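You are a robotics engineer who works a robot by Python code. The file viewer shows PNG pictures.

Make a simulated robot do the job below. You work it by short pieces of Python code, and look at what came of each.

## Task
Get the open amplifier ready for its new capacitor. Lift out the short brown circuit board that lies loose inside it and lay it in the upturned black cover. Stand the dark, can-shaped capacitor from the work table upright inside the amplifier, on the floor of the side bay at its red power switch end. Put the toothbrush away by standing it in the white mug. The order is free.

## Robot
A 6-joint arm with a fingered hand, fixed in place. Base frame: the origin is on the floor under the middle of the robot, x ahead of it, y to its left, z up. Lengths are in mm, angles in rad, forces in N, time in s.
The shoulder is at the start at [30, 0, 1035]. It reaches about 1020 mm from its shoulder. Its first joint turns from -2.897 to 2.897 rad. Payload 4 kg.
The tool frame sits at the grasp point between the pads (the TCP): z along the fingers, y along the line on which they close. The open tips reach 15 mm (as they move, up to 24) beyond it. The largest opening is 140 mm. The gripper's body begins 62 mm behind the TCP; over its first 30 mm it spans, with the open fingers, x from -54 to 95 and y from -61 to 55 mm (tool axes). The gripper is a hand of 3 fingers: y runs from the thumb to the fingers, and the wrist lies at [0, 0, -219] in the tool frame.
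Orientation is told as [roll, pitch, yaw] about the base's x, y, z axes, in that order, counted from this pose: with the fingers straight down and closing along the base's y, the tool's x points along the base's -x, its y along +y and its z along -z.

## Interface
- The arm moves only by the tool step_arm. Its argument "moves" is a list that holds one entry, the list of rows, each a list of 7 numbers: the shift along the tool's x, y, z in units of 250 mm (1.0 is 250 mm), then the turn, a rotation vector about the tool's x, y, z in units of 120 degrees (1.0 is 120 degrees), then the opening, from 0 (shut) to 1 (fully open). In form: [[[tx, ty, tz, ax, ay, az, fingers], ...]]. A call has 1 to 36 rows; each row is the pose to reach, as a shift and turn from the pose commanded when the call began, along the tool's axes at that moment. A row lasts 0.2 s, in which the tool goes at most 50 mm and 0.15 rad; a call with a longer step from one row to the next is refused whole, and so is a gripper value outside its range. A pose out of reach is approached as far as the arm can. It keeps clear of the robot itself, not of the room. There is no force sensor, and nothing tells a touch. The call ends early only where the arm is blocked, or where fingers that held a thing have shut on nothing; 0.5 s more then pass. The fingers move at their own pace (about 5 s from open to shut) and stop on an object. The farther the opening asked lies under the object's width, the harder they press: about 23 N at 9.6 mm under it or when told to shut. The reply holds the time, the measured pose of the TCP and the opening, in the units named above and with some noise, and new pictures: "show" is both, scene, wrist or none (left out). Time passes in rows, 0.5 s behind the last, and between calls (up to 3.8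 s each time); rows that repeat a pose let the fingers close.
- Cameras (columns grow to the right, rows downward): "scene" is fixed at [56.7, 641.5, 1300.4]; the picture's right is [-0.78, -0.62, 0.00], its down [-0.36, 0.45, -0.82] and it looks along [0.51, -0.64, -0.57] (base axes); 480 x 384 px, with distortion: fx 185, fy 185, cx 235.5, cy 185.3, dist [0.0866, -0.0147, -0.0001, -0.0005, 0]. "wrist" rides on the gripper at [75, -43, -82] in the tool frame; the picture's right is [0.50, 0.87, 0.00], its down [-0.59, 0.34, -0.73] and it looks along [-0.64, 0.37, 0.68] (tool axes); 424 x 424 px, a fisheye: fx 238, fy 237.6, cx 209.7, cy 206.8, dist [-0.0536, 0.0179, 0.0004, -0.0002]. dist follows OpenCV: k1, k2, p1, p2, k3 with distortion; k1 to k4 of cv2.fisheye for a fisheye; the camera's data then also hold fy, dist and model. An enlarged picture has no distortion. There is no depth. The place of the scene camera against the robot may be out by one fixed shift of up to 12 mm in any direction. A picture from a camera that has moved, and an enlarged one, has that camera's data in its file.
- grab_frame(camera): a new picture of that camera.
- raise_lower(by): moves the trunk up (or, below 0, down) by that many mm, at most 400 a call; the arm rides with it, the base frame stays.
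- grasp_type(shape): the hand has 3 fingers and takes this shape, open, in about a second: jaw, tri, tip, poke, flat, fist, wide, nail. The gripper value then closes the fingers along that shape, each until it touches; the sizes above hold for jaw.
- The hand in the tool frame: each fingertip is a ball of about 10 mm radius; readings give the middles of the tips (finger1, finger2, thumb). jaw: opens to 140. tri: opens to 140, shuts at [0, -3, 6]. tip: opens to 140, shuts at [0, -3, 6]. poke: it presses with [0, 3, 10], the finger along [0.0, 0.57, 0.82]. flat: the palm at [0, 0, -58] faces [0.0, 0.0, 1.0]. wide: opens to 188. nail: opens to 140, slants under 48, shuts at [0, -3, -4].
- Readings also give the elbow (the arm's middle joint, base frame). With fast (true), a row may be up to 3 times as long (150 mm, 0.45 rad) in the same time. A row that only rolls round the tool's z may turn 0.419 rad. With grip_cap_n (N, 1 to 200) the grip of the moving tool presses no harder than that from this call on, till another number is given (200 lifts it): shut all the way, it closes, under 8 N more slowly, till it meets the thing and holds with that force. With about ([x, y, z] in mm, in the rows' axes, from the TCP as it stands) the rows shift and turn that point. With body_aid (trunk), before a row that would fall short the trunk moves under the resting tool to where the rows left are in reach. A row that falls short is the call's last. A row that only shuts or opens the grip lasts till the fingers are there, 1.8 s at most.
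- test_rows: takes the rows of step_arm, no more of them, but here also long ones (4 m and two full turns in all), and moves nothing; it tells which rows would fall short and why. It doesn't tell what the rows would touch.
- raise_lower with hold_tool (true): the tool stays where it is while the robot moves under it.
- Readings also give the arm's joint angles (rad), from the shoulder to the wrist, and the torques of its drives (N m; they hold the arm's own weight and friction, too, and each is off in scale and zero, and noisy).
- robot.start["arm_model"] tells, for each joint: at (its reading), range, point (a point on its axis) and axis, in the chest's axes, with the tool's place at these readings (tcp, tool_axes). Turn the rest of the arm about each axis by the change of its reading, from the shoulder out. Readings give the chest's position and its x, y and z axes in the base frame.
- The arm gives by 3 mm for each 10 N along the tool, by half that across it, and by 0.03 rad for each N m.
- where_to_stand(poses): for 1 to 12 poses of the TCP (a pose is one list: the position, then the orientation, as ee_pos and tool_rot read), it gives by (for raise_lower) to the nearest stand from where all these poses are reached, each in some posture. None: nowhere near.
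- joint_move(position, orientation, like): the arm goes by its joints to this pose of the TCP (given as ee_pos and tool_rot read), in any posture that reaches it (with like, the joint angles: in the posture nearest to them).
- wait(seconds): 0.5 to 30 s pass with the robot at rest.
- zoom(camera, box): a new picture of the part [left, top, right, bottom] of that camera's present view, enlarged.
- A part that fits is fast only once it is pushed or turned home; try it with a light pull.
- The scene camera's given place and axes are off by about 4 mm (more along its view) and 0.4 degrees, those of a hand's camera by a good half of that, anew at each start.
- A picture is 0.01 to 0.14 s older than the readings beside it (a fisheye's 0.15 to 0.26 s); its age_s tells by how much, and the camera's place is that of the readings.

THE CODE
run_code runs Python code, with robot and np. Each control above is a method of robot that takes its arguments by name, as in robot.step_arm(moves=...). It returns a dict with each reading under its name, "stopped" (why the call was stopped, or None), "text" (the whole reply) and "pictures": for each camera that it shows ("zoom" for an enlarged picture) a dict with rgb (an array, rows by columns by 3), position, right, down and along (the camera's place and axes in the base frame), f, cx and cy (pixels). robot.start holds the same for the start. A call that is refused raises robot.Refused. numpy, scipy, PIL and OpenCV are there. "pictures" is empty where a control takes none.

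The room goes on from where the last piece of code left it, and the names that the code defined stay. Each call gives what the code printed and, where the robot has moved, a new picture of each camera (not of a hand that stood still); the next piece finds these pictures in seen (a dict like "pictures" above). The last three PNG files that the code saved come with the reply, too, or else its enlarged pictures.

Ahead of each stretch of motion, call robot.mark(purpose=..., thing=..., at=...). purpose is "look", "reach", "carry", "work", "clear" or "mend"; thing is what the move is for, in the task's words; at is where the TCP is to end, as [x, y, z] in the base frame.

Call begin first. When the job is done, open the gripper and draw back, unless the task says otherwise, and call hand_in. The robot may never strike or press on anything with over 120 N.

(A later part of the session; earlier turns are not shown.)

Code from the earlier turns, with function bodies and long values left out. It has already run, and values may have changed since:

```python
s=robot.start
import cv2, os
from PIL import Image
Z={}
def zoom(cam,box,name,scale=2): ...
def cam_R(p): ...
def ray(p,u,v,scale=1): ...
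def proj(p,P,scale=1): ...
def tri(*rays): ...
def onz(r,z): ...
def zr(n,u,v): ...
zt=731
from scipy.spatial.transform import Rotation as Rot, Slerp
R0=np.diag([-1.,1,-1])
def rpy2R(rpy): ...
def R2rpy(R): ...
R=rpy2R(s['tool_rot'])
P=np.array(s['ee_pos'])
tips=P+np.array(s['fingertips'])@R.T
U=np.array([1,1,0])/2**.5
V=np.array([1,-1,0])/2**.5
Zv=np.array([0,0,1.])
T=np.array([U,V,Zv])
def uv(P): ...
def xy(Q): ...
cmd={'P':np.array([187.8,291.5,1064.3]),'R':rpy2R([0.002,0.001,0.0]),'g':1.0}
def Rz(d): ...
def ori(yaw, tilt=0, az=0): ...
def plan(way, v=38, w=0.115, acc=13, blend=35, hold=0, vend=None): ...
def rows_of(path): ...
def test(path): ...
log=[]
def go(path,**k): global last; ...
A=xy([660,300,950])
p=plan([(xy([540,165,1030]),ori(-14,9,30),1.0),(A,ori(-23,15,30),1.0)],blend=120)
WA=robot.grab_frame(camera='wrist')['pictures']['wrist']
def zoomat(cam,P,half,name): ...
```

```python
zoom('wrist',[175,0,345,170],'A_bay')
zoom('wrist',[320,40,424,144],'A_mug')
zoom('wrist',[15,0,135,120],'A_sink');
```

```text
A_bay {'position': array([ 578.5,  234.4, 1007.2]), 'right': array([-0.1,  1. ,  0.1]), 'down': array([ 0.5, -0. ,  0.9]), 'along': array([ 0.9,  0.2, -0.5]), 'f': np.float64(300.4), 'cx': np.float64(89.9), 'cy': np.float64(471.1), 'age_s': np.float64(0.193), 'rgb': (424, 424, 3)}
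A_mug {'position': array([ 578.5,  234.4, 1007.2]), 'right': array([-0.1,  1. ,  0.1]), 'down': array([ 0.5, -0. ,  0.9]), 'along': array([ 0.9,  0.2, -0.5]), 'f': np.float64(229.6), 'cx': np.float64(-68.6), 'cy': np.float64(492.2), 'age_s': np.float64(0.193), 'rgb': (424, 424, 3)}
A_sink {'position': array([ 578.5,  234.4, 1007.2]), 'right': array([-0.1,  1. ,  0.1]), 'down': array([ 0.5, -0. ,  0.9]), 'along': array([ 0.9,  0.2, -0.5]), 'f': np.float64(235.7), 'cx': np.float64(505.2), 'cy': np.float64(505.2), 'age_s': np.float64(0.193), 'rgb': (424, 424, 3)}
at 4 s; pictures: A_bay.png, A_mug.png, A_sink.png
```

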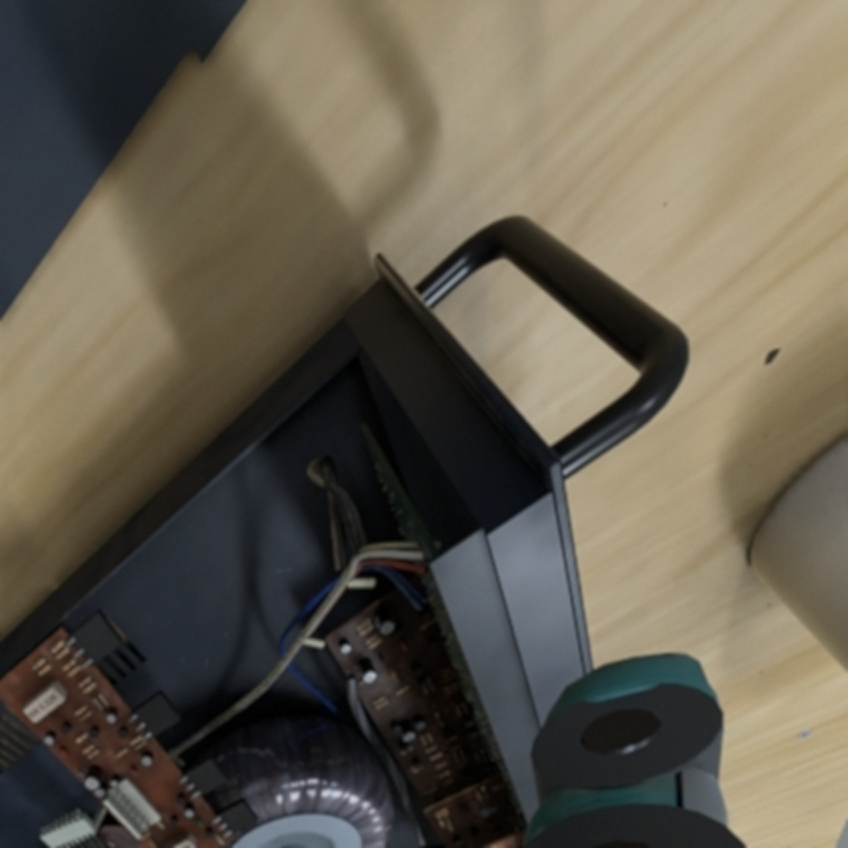

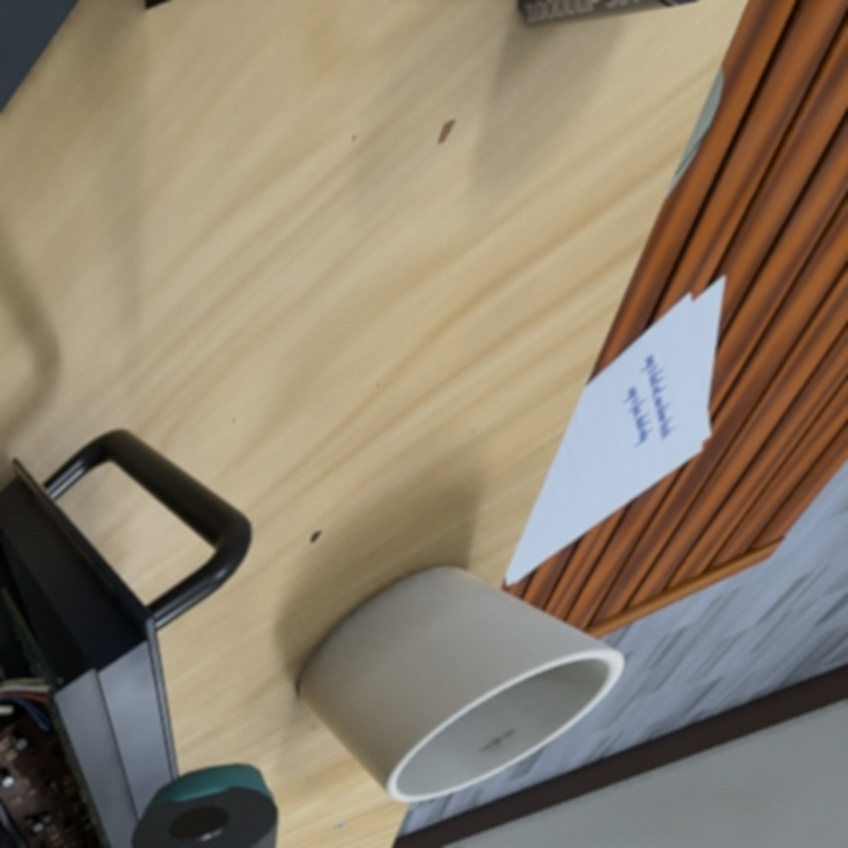

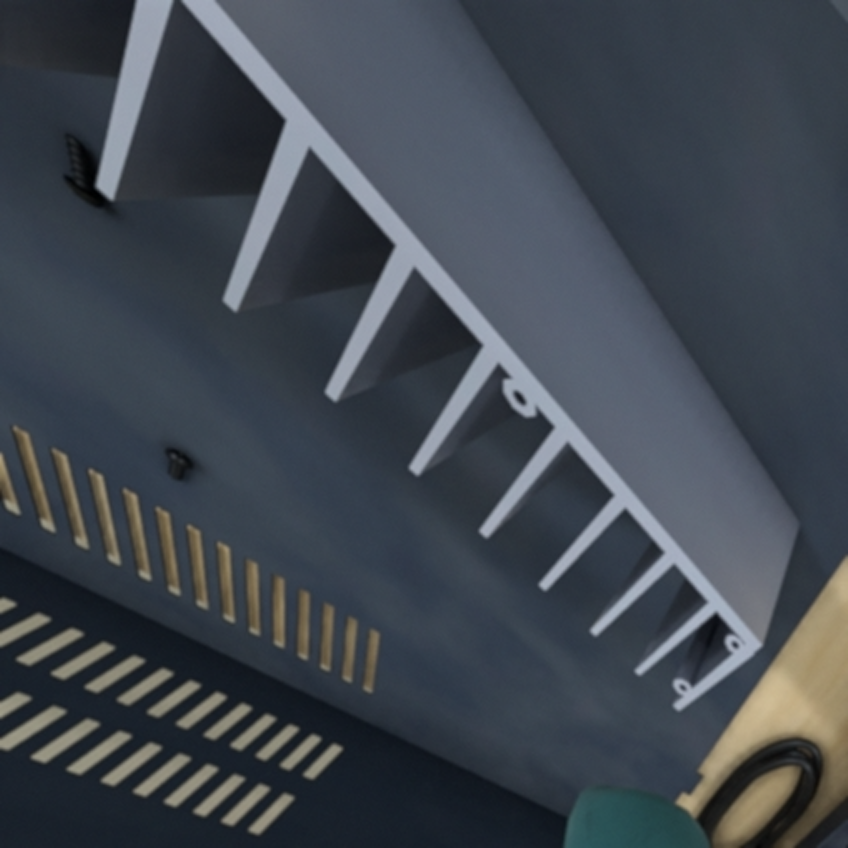

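```python
from scipy.optimize import least_squares
obs={
'b_Rr':[('s_board',838,289),('A_board',135,278)],
'b_Rf':[('s_board',816,386),('A_board',300,137),('w_amp',203,243)],
'b_Lr':[('s_board',305,192),('A_board',545,710)],
'b_Lf':[('s_board',257,288),('A_board',701,631)],
'bigcap':[('s_board',603,233),('A_board',367,503)],
'c1':[('s_board',712,261),('A_board',267,402)],
'c2':[('s_board',547,303),('A_board',496,450),('w_amp',253,365)],
'c3':[('s_board',399,272),('A_board',595,573),('w_amp',286,423)],
'red':[('s_board',679,263),('A_board',302,424)],
'green':[('s_board',360,273),('A_board',620,594)],
'bolt':[('s_board',38,298),('A_board',840,708),('w_amp',405,503)],
'hs1':[('s_cov',151,305),('A_sink',761,646)],
'hs2':[('s_cov',168,263),('A_sink',679,711)],
'hs3':[('s_cov',174,483),('A_sink',799,523)],
'hs4':[('s_cov',272,304),('A_sink',520,397)],
'pc1':[('s_board',660,323),('w_amp',398,414),('A_bay',429,564)],
'pc2':[('s_board',664,380),('w_amp',452,405),('A_bay',559,460)],
'pc3':[('s_amp',648,720),('A_bay',380,254)],
't_screw':[('s_cap',569,334),('w_cap',406,341)],
'chip':[('s_cap',386,257),('w_cap',370,480)],
't_sp1':[('s_cap',360,306),('w_cap',419,480)],
't_sp2':[('s_cap',840,382),('w_cap',401,123)],
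't_cov':[('s_cap',453,120),('w_cap',209,480)],
'hole':[('s_cap',495,65),('w_cap',178,493)],
'hole2':[('s_cov',94,572),('w_cap',72,606),('w_amp',470,112)],
'covtop':[('s_cov',39,531),('w_cap',151,756)],
'covtop2':[('s_cov',871,463),('w_cov',474,378)],
'pin1':[('s_cap',191,258),('w_cap',496,637)],
'pin2':[('s_cap',179,286),('w_cap',522,635)],
't_sp3':[('A_mug',446,131),('w_cap',462,573)],
't_sp4':[('A_mug',315,537),('w_cap',483,728)],
't_sp5':[('A_mug',354,137),('s_cap',118,189)],
}
def tips_of(r): return np.array(r['ee_pos'])+np.array(r['fingertips'])@rpy2R(r['tool_rot']).T
t0=tips_of(s);t1=tips_of(last)
known=[('s_hand',549,660,t0[0]),('s_hand',115,483,t0[1]),('sA_hand',406,410,t1[0]),('sA_hand',341,257,t1[1]),('sA_hand',604,324,t1[2])]
cal=np.zeros(12)
def corr(p,c=None):
    c=cal if c is None else c
    k=c[:6] if np.linalg.norm(np.array(p['position'])-[56.7,641.5,1300.4])<1 else c[6:12]
    R=cam_R(p);q=dict(p);q['position']=np.array(p['position'])+R@k[:3]
    R=R@Rot.from_rotvec(np.radians(k[3:])).as_matrix();q['right'],q['down'],q['along']=R.T;return q
def zr(n,u,v): return ray(corr(Z[n]),u,v,2)
def bundle(verbose=True):
    global cal,zt,pts
    names=list(obs)
    X0=np.array([tri(*[zr(*o) for o in obs[n]])[0] for n in names])
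    loc={o:cam_R(Z[o[0]]).T@ray(Z[o[0]],o[1],o[2],2)[1] for n in names for o in obs[n]}
    for o in known: loc[o[:3]]=cam_R(Z[o[0]]).T@ray(Z[o[0]],o[1],o[2],2)[1]
    used={o[0] for o in loc}
    def res(x):
        c=x[:12];X=x[13:].reshape(-1,3);out=[c/np.array([8,8,8,.3,.3,.3,2,2,2.5,.2,.2,.2])]
        C={n:corr(Z[n],c) for n in used};C={n:(q['position'],np.array([q['right'],q['down'],q['along']]).T) for n,q in C.items()}
        for n,Pt in zip(names,X):
            for o in obs[n]:
                o_,R=C[o[0]];d=Pt-o_;out.append(np.cross(d,R@loc[o])/(0.3+0.001*np.linalg.norm(d)))
            if n.startswith('t_'): out.append([(Pt[2]-x[12])/0.4])
        for o in known:
            o_,R=C[o[0]];out.append(np.cross(o[3]-o_,R@loc[o[:3]])/1.5)
        return np.concatenate(out)
    sol=least_squares(res,np.r_[cal,zt,X0.ravel()],loss='soft_l1')
    cal=sol.x[:12];zt=sol.x[12];pts=dict(zip(names,sol.x[13:].reshape(-1,3)))
    sd=np.sqrt(np.diag(np.linalg.inv(sol.jac.T@sol.jac)))
    print('cal',cal.round(2).tolist(),'zt',zt,'sd',sd[:13].round(2).tolist())
    if verbose:
        for n in names: print(n,uv(pts[n]),tri(*[zr(*o) for o in obs[n]])[1])
        for o in known: print(o[:3],proj(corr(Z[o[0]]),o[3],2))
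bundle()
```

```text
cal [2.04, 6.2, -1.28, -0.68, 0.09, -0.16, 0.69, -1.58, 1.33, 0.04, -0.04, 0.12] zt 717.4774839814858 sd [2.16, 2.51, 2.57, 0.22, 0.18, 0.19, 1.46, 1.18, 1.78, 0.12, 0.11, 0.15, 1.9]
b_Rr [688.7 408.3 754.4] [0.3 0.3]
b_Rf [688.1 360.  757.7] [0.6 0.1 0.6]
b_Lr [818.7 410.3 793.6] [0.3 0.3]
b_Lf [818.2 362.5 795.6] [0.3 0.3]
bigcap [743.5 398.8 782.9] [0.2 0.2]
c1 [718.5 402.7 769.5] [0. 0.]
c2 [752.  369.3 781.8] [0.4 0.1 0.5]
c3 [785.9 369.9 793.7] [0.7 0.1 0.7]
red [726.7 400.9 770.8] [0.1 0.1]
green [795.7 370.  793.6] [0.4 0.4]
bolt [864.  350.4 801.5] [1.5 0.8 0.8]
hs1 [598.2 337.1 823.5] [0.4 0.4]
hs2 [591.  378.2 821.3] [0.7 0.7]
hs3 [598.5 336.8 718.5] [0.3 0.3]
hs4 [540.9 330.9 824.4] [0.3 0.3]
pc1 [686.  233.2 863.3] [0.4 0.5 0.3]
pc2 [679.6 205.6 867.3] [0.3 0.4 0.2]
pc3 [680.7 206.2 727.9] [0.4 0.4]
t_screw [581.2  49.5 717.5] [0. 0.]
chip [640.9  85.2 719.3] [0. 0.]
t_sp1 [647.4  67.7 717.5] [0.1 0.1]
t_sp2 [498.1  21.8 717.5] [0.1 0.1]
t_cov [625.8 145.4 717.5] [0.4 0.4]
hole [608.  145.4 741.9] [0.1 0.1]
hole2 [613.3 181.7 784.3] [5.6 2.8 2.9]
covtop [623.6 143.2 848.3] [0.1 0.1]
covtop2 [302.9 150.6 847.3] [0.5 0.5]
pin1 [684.6  46.5 770.7] [0.3 0.3]
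pin2 [686.3  36.8 770.4] [0.4 0.4]
t_sp3 [703.7  68.6 717.5] [0.2 0.2]
t_sp4 [808.8  92.4 717.5] [0.5 0.5]
t_sp5 [687.7  92.3 717.4] [21.5 21.5]
('s_hand', 549, 660) [[547.3 655.1]]
('s_hand', 115, 483) [[118.3 477.9]]
('sA_hand', 406, 410) [[402.9 412.4]]
('sA_hand', 341, 257) [[342.4 259.9]]
('sA_hand', 604, 324) [[602.  325.9]]
at 4 s; pictures: none, as the robot has not moved
```

```python
del obs['hole2'],obs['t_sp5']
bundle(False)
for n in ('b_Rr','b_Rf','b_Lr','b_Lf','bigcap','bolt','hs1','hs2','pc1','pc2','pin1','pin2'):print(n,uv(pts[n]))
Bc=np.array([pts[n] for n in ('b_Rr','b_Rf','b_Lr','b_Lf')]);B0=Bc.mean(0)
ba=(Bc[2]+Bc[3]-Bc[0]-Bc[1])/2;bb=(Bc[0]+Bc[2]-Bc[1]-Bc[3])/2
print(np.linalg.norm(ba),np.linalg.norm(bb),uv(B0))
ba/=np.linalg.norm(ba);bb-=ba*(ba@bb);bb/=np.linalg.norm(bb);bn=-np.cross(ba,bb)
BF=np.array([ba,bb,bn]);print(uv(BF).round(3).tolist())
def onb(r,h=0):
    o,d=r;t=((B0+h*bn-o)@bn)/(d@bn);return BF@(o+t*d-B0)
for nm,a in [('T1',(385,95)),('T1',(437,162)),('T2',(528,285)),('T2',(572,350)),('T3',(645,445)),('T3',(682,497)),('T4',(722,545)),('T4',(755,588))]:
    print(nm,onb(zr('A_board',*a),3))
print('header',[onb(zr('A_board',*a),8) for a in [(397,548),(480,632)]],[onb(zr('A_board',*a),3) for a in [(450,490),(530,587)]])
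print('ribbon plug',[ (uv(tri(zr('s_board',*a),zr('A_board',*b))[0]),tri(zr('s_board',*a),zr('A_board',*b))[1][0]) for a,b in [((598,135),(248,630)),((556,190),(345,585)),((520,183),(372,614)),((562,133),(274,657))]])
print('side wall top',[uv(onz(zr('A_board',*a),756)) for a in [(0,388),(425,0)]],[uv(onz(zr('s_board',*a),756)) for a in [(895,68),(755,730)]])
print('floor vents',uv(tri(zr('s_board',746,491),zr('A_board',492,215))[0]),tri(zr('s_board',746,491),zr('A_board',492,215))[1])
```

```text
cal [1.36, 5.32, -2.46, -0.76, 0.15, -0.15, 0.52, -1.92, 1.35, 0.06, -0.0, 0.1] zt 716.9029293485773 sd [2.21, 2.42, 2.6, 0.22, 0.19, 0.19, 1.43, 1.2, 1.78, 0.12, 0.1, 0.14, 1.89]
b_Rr [688.7 408.4 753.7]
b_Rf [688.1 360.  757.1]
b_Lr [818.7 410.2 793.1]
b_Lf [818.3 362.4 795. ]
bigcap [743.5 398.9 782.4]
bolt [864.2 350.2 800.8]
hs1 [598.1 337.1 823. ]
hs2 [590.9 378.3 820.8]
pc1 [686.  233.1 862.8]
pc2 [679.5 205.5 866.8]
pin1 [685.1  46.6 769.9]
pin2 [686.9  36.9 769.5]
135.7881336986488 48.156818440039025 [753.5 385.3 774.7]
[[0.958, 0.016, 0.285], [0.001, 0.998, -0.058], [-0.285, 0.056, 0.957]]
T1 [-64.9 -43.5   3. ]
T1 [-51.  -43.7   3. ]
T2 [-23.6 -43.4   3. ]
T2 [ -8.1 -42.5   3. ]
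T3 [ 17.5 -42.6   3. ]
T3 [ 32.3 -42.1   3. ]
T4 [ 47.4 -42.7   3. ]
T4 [ 61.3 -42.8   3. ]
header [array([ 6.6, 17.5,  8. ]), array([35.4, 16.8,  8. ])] [array([3.6, 0.1, 3. ]), array([33.9,  1.4,  3. ])]
ribbon plug [(array([753.6, 448.6, 782.6]), np.float64(0.39959699250974556)), (array([759.5, 421.6, 782. ]), np.float64(0.10231909912894246)), (array([768.4, 421.9, 784.8]), np.float64(0.15322133740907123)), (array([763.9, 451.1, 782.9]), np.float64(0.9551482089157117))]
side wall top [array([685.8, 449.8, 756. ]), array([685.4, 326.5, 756. ])] [array([686.7, 521.8, 756. ]), array([684.1, 224.7, 756. ])]
floor vents [716.6 343.8 744.7] [12.5 12.5]
at 4 s; pictures: none, as the robot has not moved
```

```python
def bright(name,g=0.6):
    im=(255*(Z[name]['rgb']/255.)**g).astype(np.uint8)
    Image.fromarray(cv2.resize(im,None,fx=2,fy=2,interpolation=cv2.INTER_CUBIC)).save(name+'.png')
zoomat('wrist',xy([795,420,785]),33,'A_rib');bright('A_rib')
zoomat('scene',xy([795,420,795]),13,'s_rib');bright('s_rib')
zoomat('wrist',xy([745,360,772]),36,'A_gap');bright('A_gap')
```

```text
A_rib {'position': array([ 578.5,  234.4, 1007.2]), 'right': array([-0.1,  1. ,  0.1]), 'down': array([ 0.5, -0. ,  0.9]), 'along': array([ 0.9,  0.2, -0.5]), 'f': np.float64(1439.3), 'cx': np.float64(338.5), 'cy': np.float64(453.0), 'age_s': np.float64(0.193), 'rgb': (424, 424, 3)}
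s_rib {'position': array([  56.7,  641.5, 1300.4]), 'right': array([-0.8, -0.6,  0. ]), 'down': array([-0.4,  0.4, -0.8]), 'along': array([ 0.5, -0.6, -0.6]), 'f': np.float64(2759.8), 'cx': np.float64(1391.3), 'cy': np.float64(314.3), 'age_s': np.float64(0.118), 'rgb': (384, 480, 3)}
A_gap {'position': array([ 578.5,  234.4, 1007.2]), 'right': array([-0.1,  1. ,  0.1]), 'down': array([ 0.5, -0. ,  0.9]), 'along': array([ 0.9,  0.2, -0.5]), 'f': np.float64(1168.5), 'cx': np.float64(271.8), 'cy': np.float64(652.6), 'age_s': np.float64(0.193), 'rgb': (424, 424, 3)}
at 4 s; pictures: A_rib.png, s_rib.png, A_gap.png
```

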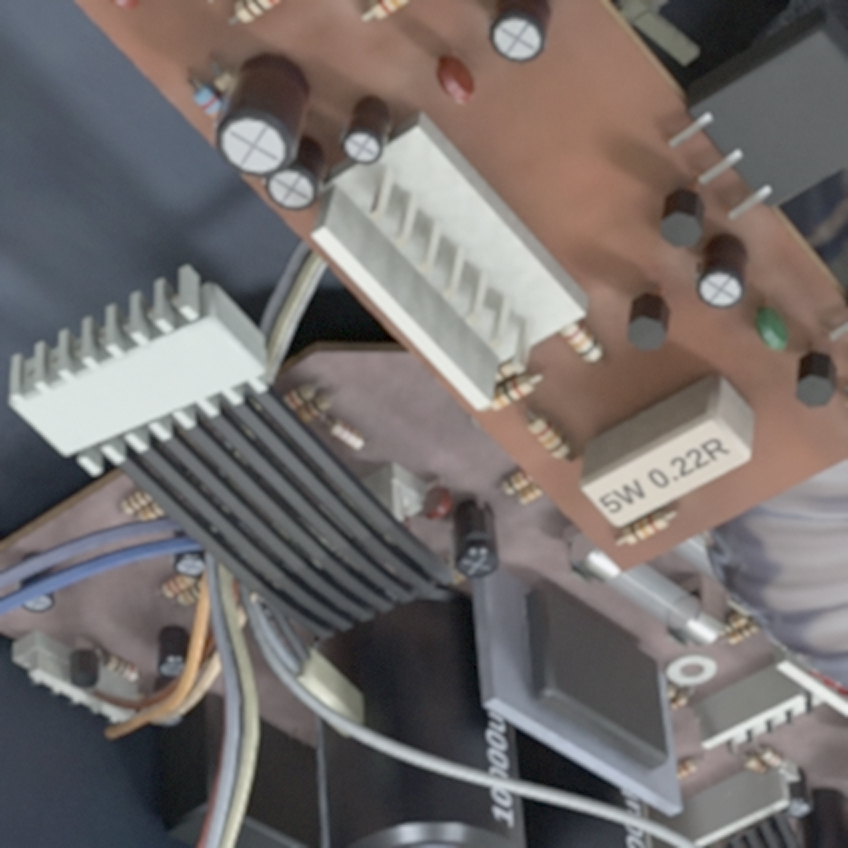

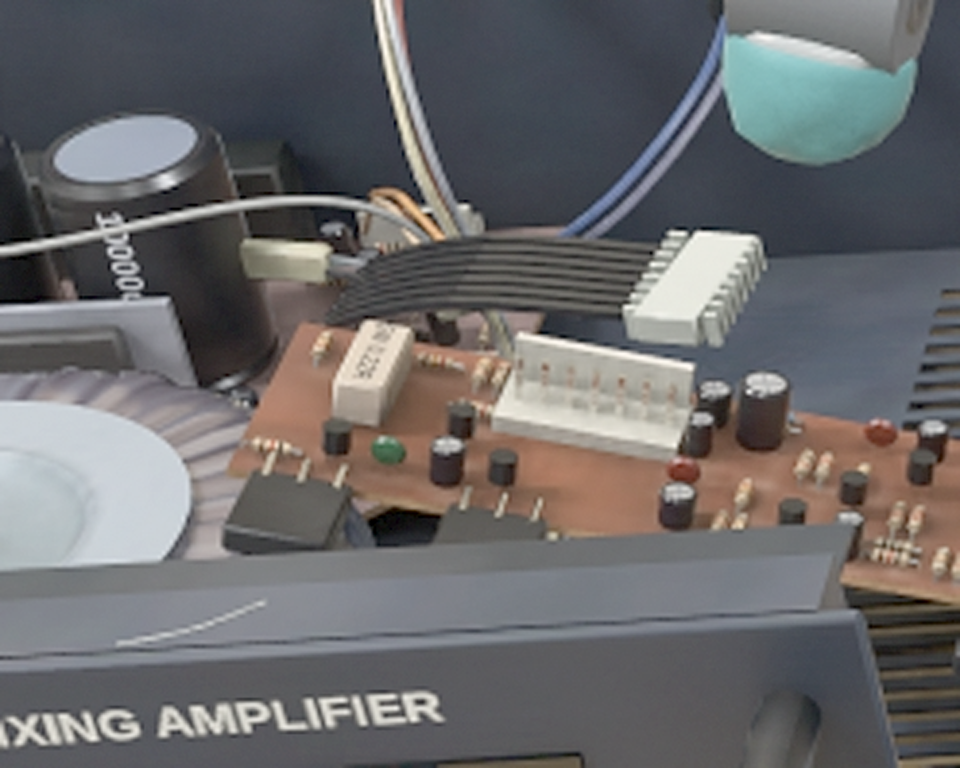

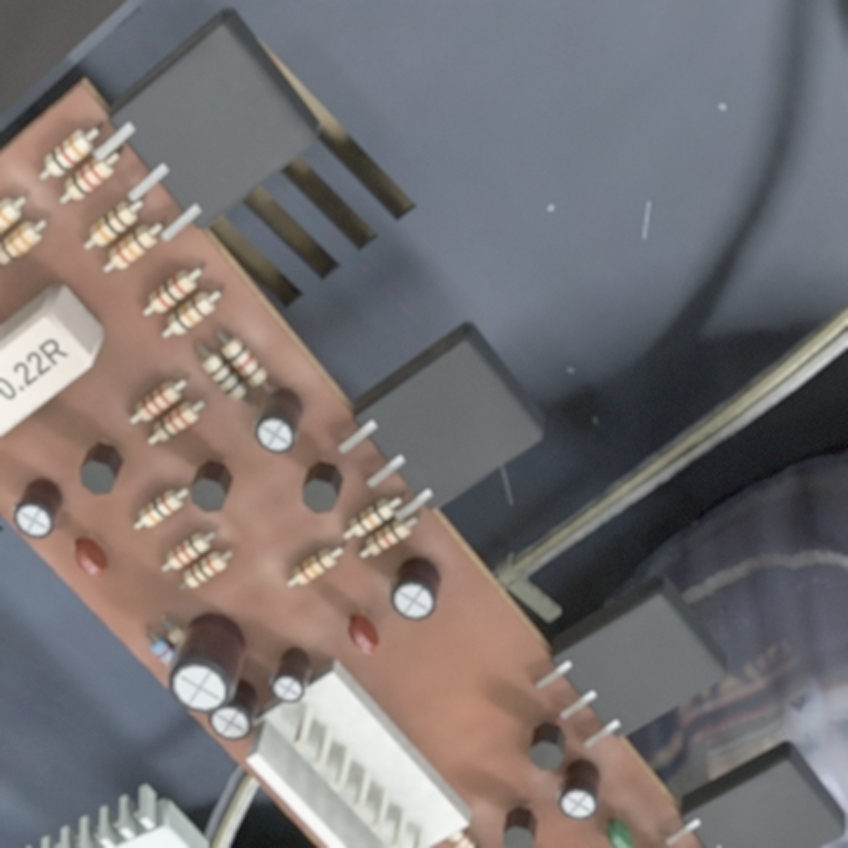

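```python
def dense(c,n=200):
    c=np.array(c,float);t=np.r_[0,np.cumsum(np.linalg.norm(np.diff(c,axis=0),axis=1))]
    tt=np.linspace(0,t[-1],n);return np.c_[np.interp(tt,t,c[:,0]),np.interp(tt,t,c[:,1])]
def curve(n1,p1,n2,c2):
    rs=[zr(n2,*q) for q in dense(c2)];out=[]
    for a in p1:
        r1=zr(n1,*a);b=min((tri(r1,r) for r in rs),key=lambda x:x[1][0]);out.append(b)
    return out
for P_,e in curve('A_rib',[(265,390),(300,432),(350,485),(400,535),(445,578)],'s_rib',[(640,315),(622,314),(560,312),(500,309),(440,309),(390,312),(350,318),(325,322)]):
    print(uv(P_),BF@(P_-B0),e[0].round(1))
for nm,a,b in [('hdr top R',(312,236),(694,364)),('hdr top L',(481,409),(518,334)),('hdr base R',(422,121),(678,446)),('hdr base L',(587,310),(494,416)),('plug top fr',(212,314),(692,323)),('plug top fl',(266,367),(634,317)),('plug rl',(67,457),(698,231)),('rect',(492,708),(170,298))]:
    P_,e=tri(zr('A_rib',*a),zr('s_rib',*b));print(nm,uv(P_),BF@(P_-B0),e[0].round(1))
P_,e=tri(zr('A_gap',797,766),zr('s_rib',320,540));print('T4',uv(P_),BF@(P_-B0),e)
for h in(0,2):
  print([onb(zr('A_gap',*a),h) for a in [(228,26),(318,129),(468,340),(543,433),(667,598),(727,674),(797,766)]])
print([onb(zr('A_gap',*a),0) for a in [(205,230),(352,412),(435,510),(550,655)]])
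```

```text
[775.1 427.9 780.6] [23.1 42.2  1.8] 0.0
[784.9 431.5 779.3] [32.2 45.9 -2. ] 0.0
[797.6 434.9 778.6] [44.2 49.4 -6.2] 0.0
[812.3 439.6 776.2] [ 57.7  54.2 -12.4] 0.0
[828.7 445.7 771.4] [ 72.1  60.6 -21.3] 0.2
hdr top R [754.2 400.8 786.6] [ 4.3 14.8 12. ] 0.5
hdr top L [781.2 400.6 794.8] [32.5 14.2 12.1] 0.6
hdr base R [754.9 384.9 780.3] [ 3.  -0.7  4.9] 0.2
hdr base L [783.4 386.  787.8] [32.5 -0.   4. ] 0.4
plug top fr [759.1 420.9 782.4] [ 8.1 35.1  7.7] 0.5
plug top fl [768.8 421.9 783.7] [17.8 36.   6.2] 0.5
plug rl [763.4 449.8 783.9] [13.2 63.9  9.5] 0.9
rect [861.6 465.1 767.4] [102.8  80.2 -33.5] 1.2
T4 [799.9 343.4 793.5] [ 49.2 -42.8   2.3] [0.5 0.5]
[array([-63.3, -41. ,   0. ]), array([-49.5, -42.1,  -0. ]), array([-21. , -41.1,  -0. ]), array([ -6.7, -41.5,  -0. ]), array([ 20.3, -41.3,   0. ]), array([ 34. , -41.6,  -0. ]), array([ 51.2, -41.6,  -0. ])]
[array([-63.6, -41.9,   2. ]), array([-50., -43.,   2.]), array([-21.7, -41.9,   2. ]), array([ -7.4, -42.4,   2. ]), array([ 19.4, -42.2,   2. ]), array([ 32.9, -42.4,   2. ]), array([ 50. , -42.4,   2. ])]
[array([-48.4, -23.5,   0. ]), array([-21.7, -23.4,  -0. ]), array([ -5.8, -23.7,   0. ]), array([ 19.1, -23.4,   0. ])]
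at 4 s; pictures: none, as the robot has not moved
```

```python
def Rboard(extra=0,az=17):
    z=-bn; f1=-bb; side=np.cross(z,f1)
    x=f1*np.cos(np.radians(30))-side*np.sin(np.radians(30)); R=np.array([x,np.cross(z,x),z]).T
    a=np.radians(az); ax=np.array([np.sin(a),-np.cos(a),0])
    return Rot.from_rotvec(ax*np.radians(extra)).as_matrix()@R
Cg=B0+6.2*ba+11.5*bb-2*bn
for ex in (0,2,4,6,8,10):
    Rg=Rboard(ex);G=Cg-6*Rg[:,2];W=G-219*Rg[:,2]
    print(ex,G,np.linalg.norm(W-[30,0,1035]).round(1),robot.where_to_stand(poses=[[*G,*R2rpy(Rg)]])['text'])
    test([(G,Rg,0.6)])
```

```text
0 [816.9 255.4 779.7] 779.5 by: None
1 rows: every row is in reach
fingertips at the last pose, as now bent (base frame): [[761.0, 313.0, 778.0], [894.0, 274.0, 791.0], [798.0, 182.0, 752.0]]
2 [816.8 255.4 779.6] 772.2 by: None
1 rows: every row is in reach
fingertips at the last pose, as now bent (base frame): [[760.0, 313.0, 777.0], [894.0, 274.0, 794.0], [799.0, 182.0, 750.0]]
4 [816.6 255.3 779.6] 764.9 by: None
1 rows: every row is in reach
fingertips at the last pose, as now bent (base frame): [[760.0, 313.0, 776.0], [893.0, 274.0, 797.0], [800.0, 183.0, 749.0]]
6 [816.4 255.2 779.5] 757.8 by: 0.0
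1 rows: every row is in reach
fingertips at the last pose, as now bent (base frame): [[760.0, 313.0, 774.0], [892.0, 274.0, 799.0], [801.0, 183.0, 748.0]]
8 [816.2 255.2 779.4] 750.7 by: 0.0
1 rows: every row is in reach
fingertips at the last pose, as now bent (base frame): [[760.0, 313.0, 773.0], [891.0, 273.0, 802.0], [802.0, 183.0, 746.0]]
10 [816.  255.1 779.3] 743.8 by: 0.0
1 rows: every row is in reach
fingertips at the last pose, as now bent (base frame): [[760.0, 313.0, 771.0], [890.0, 273.0, 805.0], [803.0, 183.0, 745.0]]
at 4 s; pictures: scene, wrist
```

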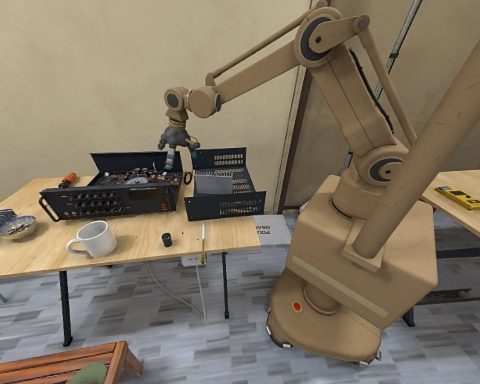

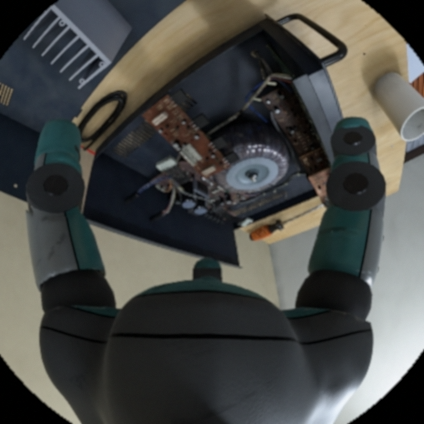

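```python
rad=np.array([np.cos(.3),np.sin(.3),0])
Rg=Rboard(0);G=Cg-6*Rg[:,2]
for d in (0,3,6,10,15,25):
    print(d,end=' ');test(plan([(G+d*rad-60*Rg[:,2],Rg,0.6),(G+d*rad,Rg,0.6)]))
```

```text
0 9 rows: every row is in reach
fingertips at the last pose, as now bent (base frame): [[761.0, 313.0, 778.0], [894.0, 274.0, 791.0], [798.0, 182.0, 752.0]]
3 9 rows: every row is in reach
fingertips at the last pose, as now bent (base frame): [[764.0, 314.0, 778.0], [897.0, 275.0, 791.0], [801.0, 183.0, 752.0]]
6 9 rows: every row is in reach
fingertips at the last pose, as now bent (base frame): [[766.0, 315.0, 778.0], [900.0, 276.0, 791.0], [804.0, 184.0, 752.0]]
10 9 rows: every row is in reach
fingertips at the last pose, as now bent (base frame): [[770.0, 316.0, 778.0], [904.0, 277.0, 791.0], [808.0, 185.0, 752.0]]
15 9 rows: would fall short: row 9 (row 9: joint 2 at its end (1 is at the shoulder); short by 12.0 mm and 0.0 rad; no clear posture reaches the last pose from here; it does with the tool turned by [0.262, -0.454, -0.07] rad about the base axes; with body_aid the robot looks for a place from which the rows are in reach)
fingertips at the last pose, as now bent (base frame): [[775.0, 318.0, 778.0], [909.0, 279.0, 791.0], [813.0, 187.0, 752.0]]
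25 9 rows: would fall short: row 8, 9 (row 8: joint 2 at its end (1 is at the shoulder); short by 22.0 mm and 0.0 rad; no clear posture reaches the last pose from here; it does with the tool turned by [0.262, -0.454, -0.07] rad about the base axes; with body_aid the robot looks for a place from which the rows are in reach)
fingertips at the last pose, as now bent (base frame): [[784.0, 321.0, 778.0], [918.0, 282.0, 791.0], [822.0, 190.0, 752.0]]
at 4 s; pictures: scene, wrist
```

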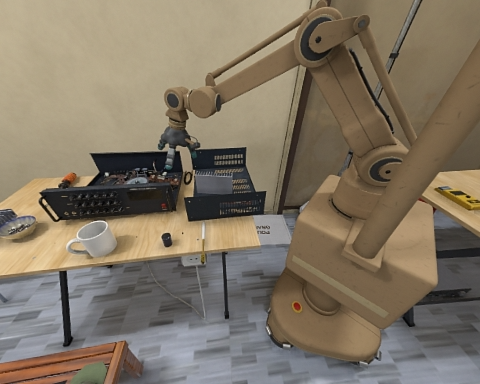

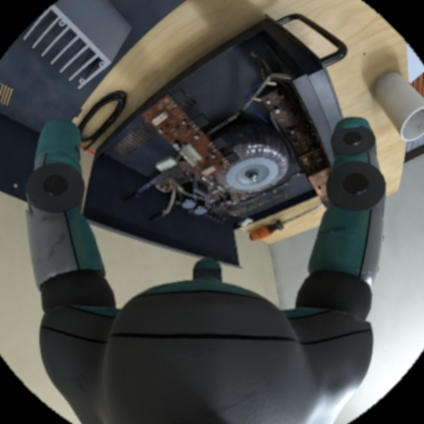

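```python
Rg=Rboard(1.5);G=Cg-6*Rg[:,2]
PB=G-32*Rg[:,2]
p=plan([(G-75*Rg[:,2],Rg,0.58),(PB,Rg,0.58)],v=28,acc=(10,7),blend=40)
p=[(a,b,max(0.58,1-0.06*(i+1))) for i,(a,b,c) in enumerate(p)]
robot.mark(purpose='reach',thing='short brown circuit board',at=G.tolist())
go(p)
def full(name,cam='wrist',g=0.8):
    Z[name]=robot.grab_frame(camera=cam)['pictures'][cam];bright(name,g)
full('WB')
zoomat('wrist',B0,95,'B_board');bright('B_board',.7)
zoomat('scene',B0+[0,0,15],20,'sB');bright('sB',.7)
```

```text
time: 6.3
ee_pos: [810.6, 247.3, 810.3]
tool_rot: [0.293, -0.111, -0.281]
grip_width: 81.4
shape: jaw
fingertips: [[43.2, 25.0, 5.0], [-44.4, 25.0, 6.5], [0.3, -50.9, 5.1]]
joint angles: [-0.255, 1.29, 0.0, 1.927, 0.201, 1.328, -1.077]
joint torques: [-0.73, -33.28, 0.23, -11.49, 0.12, -0.19, -0.06]
elbow: [370.5, 86.4, 1135.4]
joints allow a turn about the tool's z of: [4.014, -1.92]
trunk travel left (down, up): [-35.0, 555.0]
chest position: [0.6, 0.3, 1034.5]
chest axes: [[1.0, 0.0, -0.0004], [0.0, 1.0, -0.0002], [0.0004, 0.0002, 1.0]]
stopped None err [-0.2 -0.1  0.3] deg [-0.05, 0.23, 0.15]
B_board {'position': array([714.6, 206.7, 866. ]), 'right': array([-0.3,  0.9,  0.2]), 'down': array([ 0.5, -0. ,  0.9]), 'along': array([ 0.8,  0.3, -0.5]), 'f': np.float64(405.5), 'cx': np.float64(177.1), 'cy': np.float64(353.3), 'age_s': np.float64(0.205), 'rgb': (424, 424, 3)}
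sB {'position': array([  56.7,  641.5, 1300.4]), 'right': array([-0.8, -0.6,  0. ]), 'down': array([-0.4,  0.4, -0.8]), 'along': array([ 0.5, -0.6, -0.6]), 'f': np.float64(1787.7), 'cx': np.float64(909.8), 'cy': np.float64(232.9), 'age_s': np.float64(0.097), 'rgb': (384, 480, 3)}
at 6 s; pictures: scene, wrist, WB.png, B_board.png, sB.png
```

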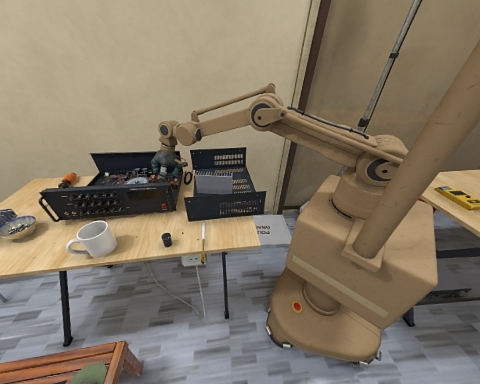

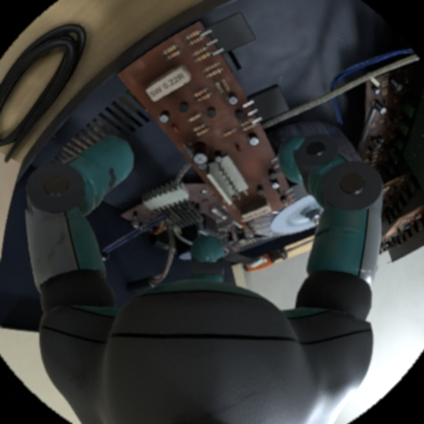

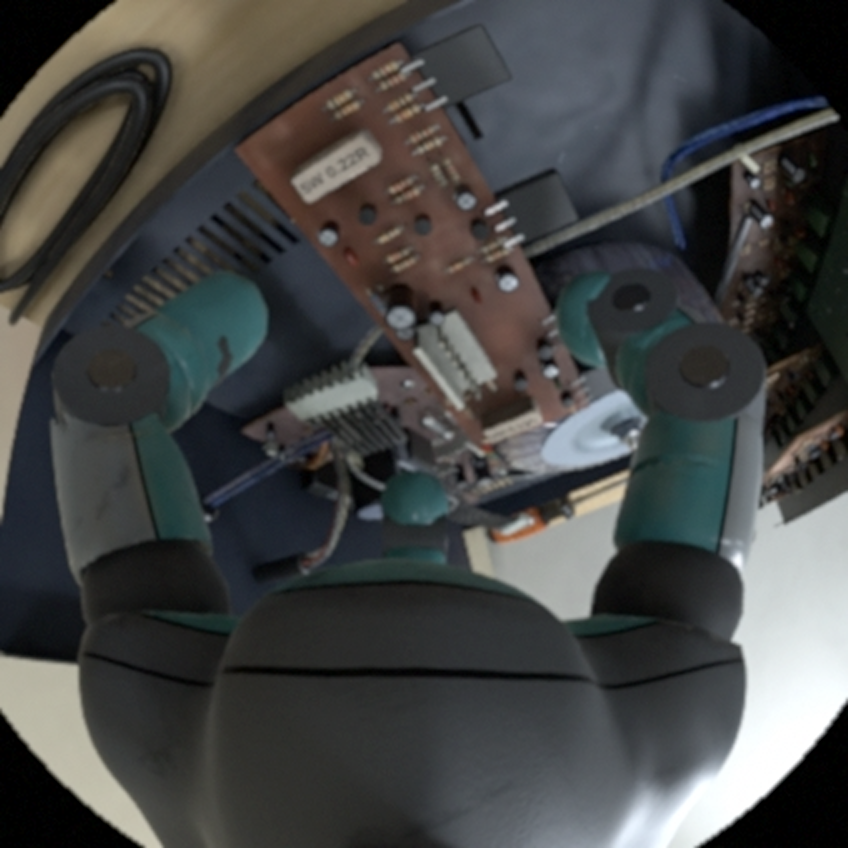

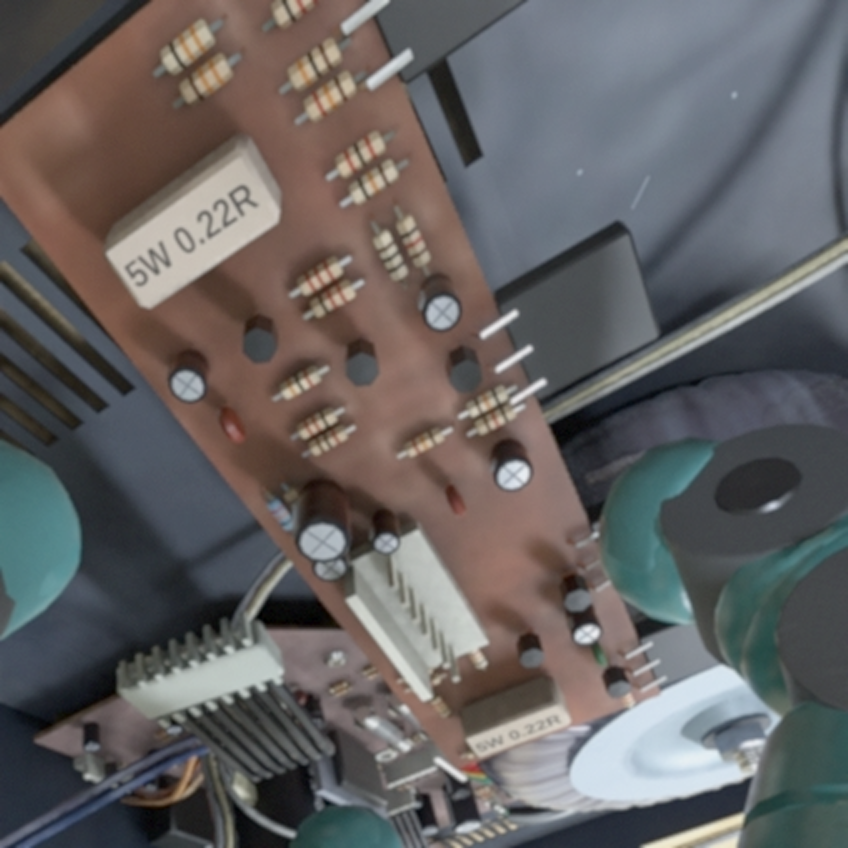

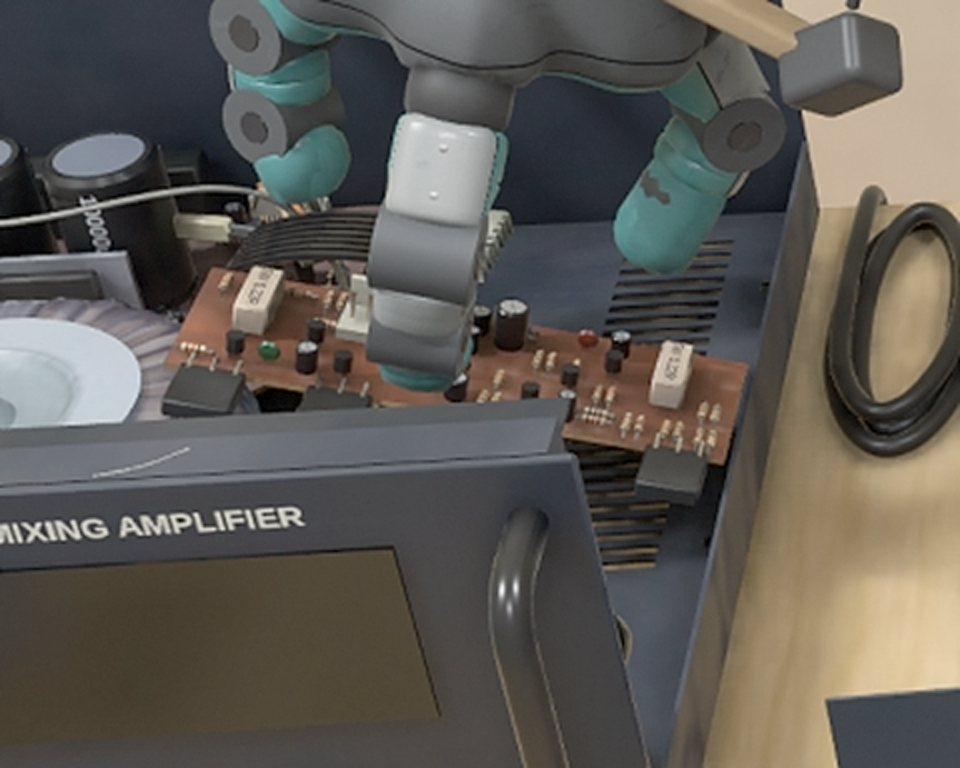

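```python
obs['b_Rr']+=[('WB',235,150),('sB',748,366)]
obs['b_Rf']+=[('WB',400,44),('sB',726,463),('A_gap',83,82)]
obs['b_Lr']+=[('A_rib',622,571),('s_rib',300,324),('B_board',472,786)]
obs['b_Lf']+=[('s_rib',229,473),('B_board',662,693)]
obs['bigcap']+=[('B_board',322,540),('A_rib',252,146),('s_rib',765,385),('A_gap',197,686)]
obs['c1']+=[('B_board',188,384),('A_gap',35,519),('s_rib',932,428)]
obs['c2']+=[('B_board',513,474),('A_gap',413,598),('A_rib',518,37),('s_rib',678,492)]
obs['c3']+=[('B_board',587,634),('A_gap',578,802),('A_rib',720,288),('s_rib',447,446)]
obs['c4']=[('B_board',441,312),('A_gap',275,434),('A_board',412,350)]
obs['c5']=[('B_board',386,543),('A_gap',288,687),('A_rib',363,146)]
obs['bolt']+=[('B_board',751,762)]
obs['fl1']=[('B_board',735,95),('A_gap',722,107),('A_board',682,154)]
obs['fl2']=[('B_board',580,172),('A_gap',550,208),('A_board',578,215)]
obs['hdrR']=[('B_board',346,598),('A_rib',312,236),('s_rib',694,364)]
obs['hdrL']=[('B_board',426,702),('A_rib',481,409),('s_rib',518,334)]
obs['T2a']=[('B_board',628,234),('A_gap',468,340)]
obs['T2b']=[('B_board',659,335),('A_gap',543,433)]
t2=tips_of(last)
known+=[('sB',663,228,t2[2]),('sB',303,162,t2[1]),('WB',222,317,t2[2]),('WB',414,500,t2[1])]
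bundle()
for n in ('T2a','T2b','b_Rr','b_Rf','b_Lr','b_Lf'): print(n,BF@(pts[n]-B0))
print([BF@(t-B0) for t in t2]);print(proj(corr(Z['WB']),t2,2))
```

```text
cal [-2.25, 12.64, -6.22, 0.04, 0.7, -0.71, 1.51, 0.86, -4.16, 0.65, -0.06, -0.38] zt 719.4295300894131 sd [2.36, 2.07, 2.85, 0.16, 0.18, 0.18, 1.25, 0.76, 1.27, 0.07, 0.07, 0.13, 1.37]
b_Rr [681.8 402.8 761.3] [0.5 0.1 0.3 0.3]
b_Rf [682.1 356.6 761.9] [0.  0.4 0.5 0.1 0.8 0.6]
b_Lr [807.  400.  803.4] [1.2 1.9 1.2 1.4 2.9]
b_Lf [811.3 357.4 799.1] [0.  0.5 0.3 0.2]
bigcap [735.9 392.7 789.3] [0.5 0.3 0.8 0.5 0.4 0.5]
c1 [711.1 396.3 776.6] [0.4 0.4 0.5 0.3 0.2]
c2 [745.2 364.3 786.5] [0.2 0.3 0.8 0.5 0.3 0.5 0.4]
c3 [779.5 365.1 797.3] [0.2 0.4 0.5 0.5 0.3 0.5 0.1]
red [720.2 396.  776.3] [0.1 0.1]
green [789.4 365.5 797.2] [0.2 0.2]
bolt [856.9 345.2 804.3] [2.2 0.7 1.8 0.3]
hs1 [593.6 334.4 828.3] [0.3 0.3]
hs2 [586.5 374.9 826.9] [0.6 0.6]
hs3 [592.4 333.7 724.6] [0.2 0.2]
hs4 [536.3 328.6 829.7] [0.4 0.4]
pc1 [682.3 230.1 865.4] [0.5 0.7 0.4]
pc2 [675.8 202.3 869.6] [0.5 0.6 0.3]
pc3 [674.3 203.3 731.5] [0.2 0.2]
t_screw [575.5  48.1 719.4] [0.4 0.4]
chip [635.3  83.5 720.7] [0.4 0.4]
t_sp1 [641.4  65.8 719.4] [0.3 0.3]
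t_sp2 [492.6  21.  719.4] [0.4 0.4]
t_cov [620.2 143.8 719.5] [0.1 0.1]
hole [602.7 143.8 744.1] [0.3 0.3]
covtop [620.3 141.4 849.6] [0.1 0.1]
covtop2 [298.7 150.7 852.1] [0.3 0.3]
pin1 [679.8  44.5 771.1] [0.1 0.1]
pin2 [681.5  34.8 770.7] [0. 0.]
t_sp3 [696.7  65.3 719.5] [0.8 0.8]
t_sp4 [801.3  88.9 719.4] [1.1 1.1]
c4 [718.1 363.  781.5] [0.3 0.3 0.1]
c5 [745.1 385.7 787.5] [0.4 0.2 0.3]
fl1 [748.  311.5 735.3] [0.4 0.2 0.2]
fl2 [744.7 336.5 735.6] [0.4 0.2 0.2]
hdrR [747.3 395.2 792. ] [0.5 0.7 0.1]
hdrL [774.3 395.  800.1] [0.2 0.6 0.4]
T2a [725.9 339.4 777. ] [0.3 0.3]
T2b [739.9 339.3 780.8] [0.2 0.2]
('s_hand', 549, 660) [[538.9 652.1]]
('s_hand', 115, 483) [[116.5 477.1]]
('sA_hand', 406, 410) [[399.9 413.1]]
('sA_hand', 341, 257) [[340.1 262.1]]
('sA_hand', 604, 324) [[598.1 330.9]]
('sB', 663, 228) [[641.  236.8]]
('sB', 303, 162) [[293.4 165.1]]
('WB', 222, 317) [[237.8 324.6]]
('WB', 414, 500) [[416.4 500.8]]
T2a [-26.5 -45.9   7.5]
T2b [-12.  -46.3   7.2]
b_Rr [-72.3  18.2   8.6]
b_Rf [-72.5 -27.9   6.5]
b_Lr [59.7 13.2 13. ]
b_Lf [ 61.9 -29.1   5.3]
[array([  5. , -38.9,  30.9]), array([49.3, 36.7, 30.9]), array([-38.8,  36.5,  30.6])]
[[597.5 330.3]
 [416.4 500.8]
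 [237.8 324.6]]
at 6 s; pictures: none, as the robot has not moved
```

```python
calA=np.array([1.36,5.32,-2.46,-0.76,0.15,-0.15,0.52,-1.92,1.35,0.06,0,0.1])
obs['b_Lr']=[o for o in obs['b_Lr'] if o[0]!='B_board']
for c in (np.zeros(12),calA):
    cal=c
    for n in ('b_Rr','b_Rf','b_Lf','bigcap','c1','c2','c3','c4','hdrR','hdrL','fl1','fl2'):
        P1,e1=tri(*[zr(*o) for o in obs[n] if o[0][0] in 'ABW'])
        oo=[zr(*o) for o in obs[n] if o[0][0] in 'sBW']
        P2,e2=tri(*oo) if len(oo)>1 else (np.zeros(3),0)
        print(n,uv(P1),e1,'| sB',uv(P2),e2)
    print(proj(corr(Z['WB']),t2,2),proj(corr(Z['sB']),t2,2))
for n in ('WB','B_board'): print(Z[n]['position'],np.round(cam_R(Z[n]),4).tolist())
print(cmd['P']+cmd['R']@[75,-43,-82],np.round(cmd['R'].T@cam_R(Z['WB']),4).tolist())
print(np.round(log[0][0]['R'].T@cam_R(Z['WA']),4).tolist(),log[0][0]['R'].T@(Z['WA']['position']-log[0][0]['P']),cmd['R'].T@(Z['WB']['position']-cmd['P']))
```

```text
b_Rr [682.  400.6 769.4] [0.2 0.2] | sB [682.5 394.5 784.6] [3.  5.2 2.2]
b_Rf [684.8 358.9 764.4] [0.6 0.7 0.3] | sB [684.6 358.9 778.5] [2.8 4.8 2. ]
b_Lf [815.  361.1 798.8] [1.2 1.2] | sB [815.5 364.6 808.8] [ 5.7  5.4 11.1]
bigcap [738.9 395.8 789.5] [0.6 2.2 0.9 0.7] | sB [738.1 395.2 801.4] [ 5.4 10.6  5.2]
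c1 [711.4 396.5 781. ] [0.7 1.5 0.8] | sB [711.8 394.1 793.5] [4.6 9.  4.4]
c2 [748.3 367.6 786.9] [0.6 1.9 0.5 0.8] | sB [747.7 369.1 798.2] [ 5.2 10.3  5.2]
c3 [783.2 368.8 797.2] [0.6 2.  0.6 0.8] | sB [783.1 371.3 807.3] [ 5.5 11.1  5.6]
c4 [721.  365.8 781.9] [1.4 0.8 0.6] | sB [0. 0. 0.] 0
hdrR [751.9 399.2 790.3] [1.6 1.6] | sB [748.5 398.2 801.2] [8.3 8.3]
hdrL [779.1 399.2 798.6] [1.3 1.3] | sB [777.3 400.2 807.2] [8.3 8.3]
fl1 [751.7 315.1 736. ] [1.4 0.7 0.7] | sB [0. 0. 0.] 0
fl2 [748.1 339.8 736.7] [1.5 0.7 0.7] | sB [0. 0. 0.] 0
[[608.6 324.9]
 [420.8 500. ]
 [235.8 320.7]] [[438.3 407.8]
 [322.4 229.2]
 [670.4 295.5]]
b_Rr [682.8 400.1 766.3] [0.1 0.1] | sB [687.2 404.5 756.2] [1.1 1.3 0.2]
b_Rf [685.4 358.  762. ] [0.5 0.6 0.3] | sB [687.  358.1 757.3] [0.7 0.7 0.1]
b_Lf [815.2 360.3 796.7] [1.1 1.1] | sB [817.  359.9 795.8] [0.5 0.2 0.8]
bigcap [739.1 394.8 787.4] [0.6 2.  0.8 0.6] | sB [741.6 395.  784.2] [0.6 0.9 0.5]
c1 [711.9 395.6 778.7] [0.6 1.4 0.7] | sB [716.8 398.6 771.4] [0.8 1.2 0.6]
c2 [748.6 366.7 784.8] [0.5 1.7 0.5 0.7] | sB [750.7 366.4 782.4] [0.6 1.1 0.6]
c3 [783.5 368.  795.1] [0.6 1.8 0.5 0.7] | sB [785.  367.3 793.5] [0.4 0.9 0.5]
c4 [721.5 364.9 779.7] [1.3 0.7 0.6] | sB [0. 0. 0.] 0
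hdrR [752.1 398.2 788.3] [1.5 1.5] | sB [752.7 397.8 787.3] [0.8 0.8]
hdrL [779.2 398.2 796.5] [1.2 1.2] | sB [779.8 397.7 795.6] [0.4 0.4]
fl1 [752.2 314.2 733.8] [1.3 0.6 0.7] | sB [0. 0. 0.] 0
fl2 [748.6 338.9 734.5] [1.3 0.7 0.7] | sB [0. 0. 0.] 0
[[609.  331.9]
 [419.4 506.7]
 [231.1 328.7]] [[425.6 335.2]
 [309.3 157.5]
 [657.6 225.2]]
[714.6 206.7 866. ] [[-0.2765, 0.5063, 0.8168], [0.9416, -0.0273, 0.3356], [0.1922, 0.8619, -0.4692]]
[714.6 206.7 866. ] [[-0.2765, 0.5063, 0.8168], [0.9416, -0.0273, 0.3356], [0.1922, 0.8619, -0.4692]]
[713.9 208.  867. ] [[0.5036, -0.5891, -0.6319], [0.8639, 0.3431, 0.3686], [-0.0003, -0.7316, 0.6817]]
[[0.5007, -0.5881, -0.6352], [0.8656, 0.3395, 0.368], [-0.0008, -0.7341, 0.6791]] [ 73.6 -43.3 -80.3] [ 74.1 -44.3 -81.3]
at 6 s; pictures: none, as the robot has not moved
```

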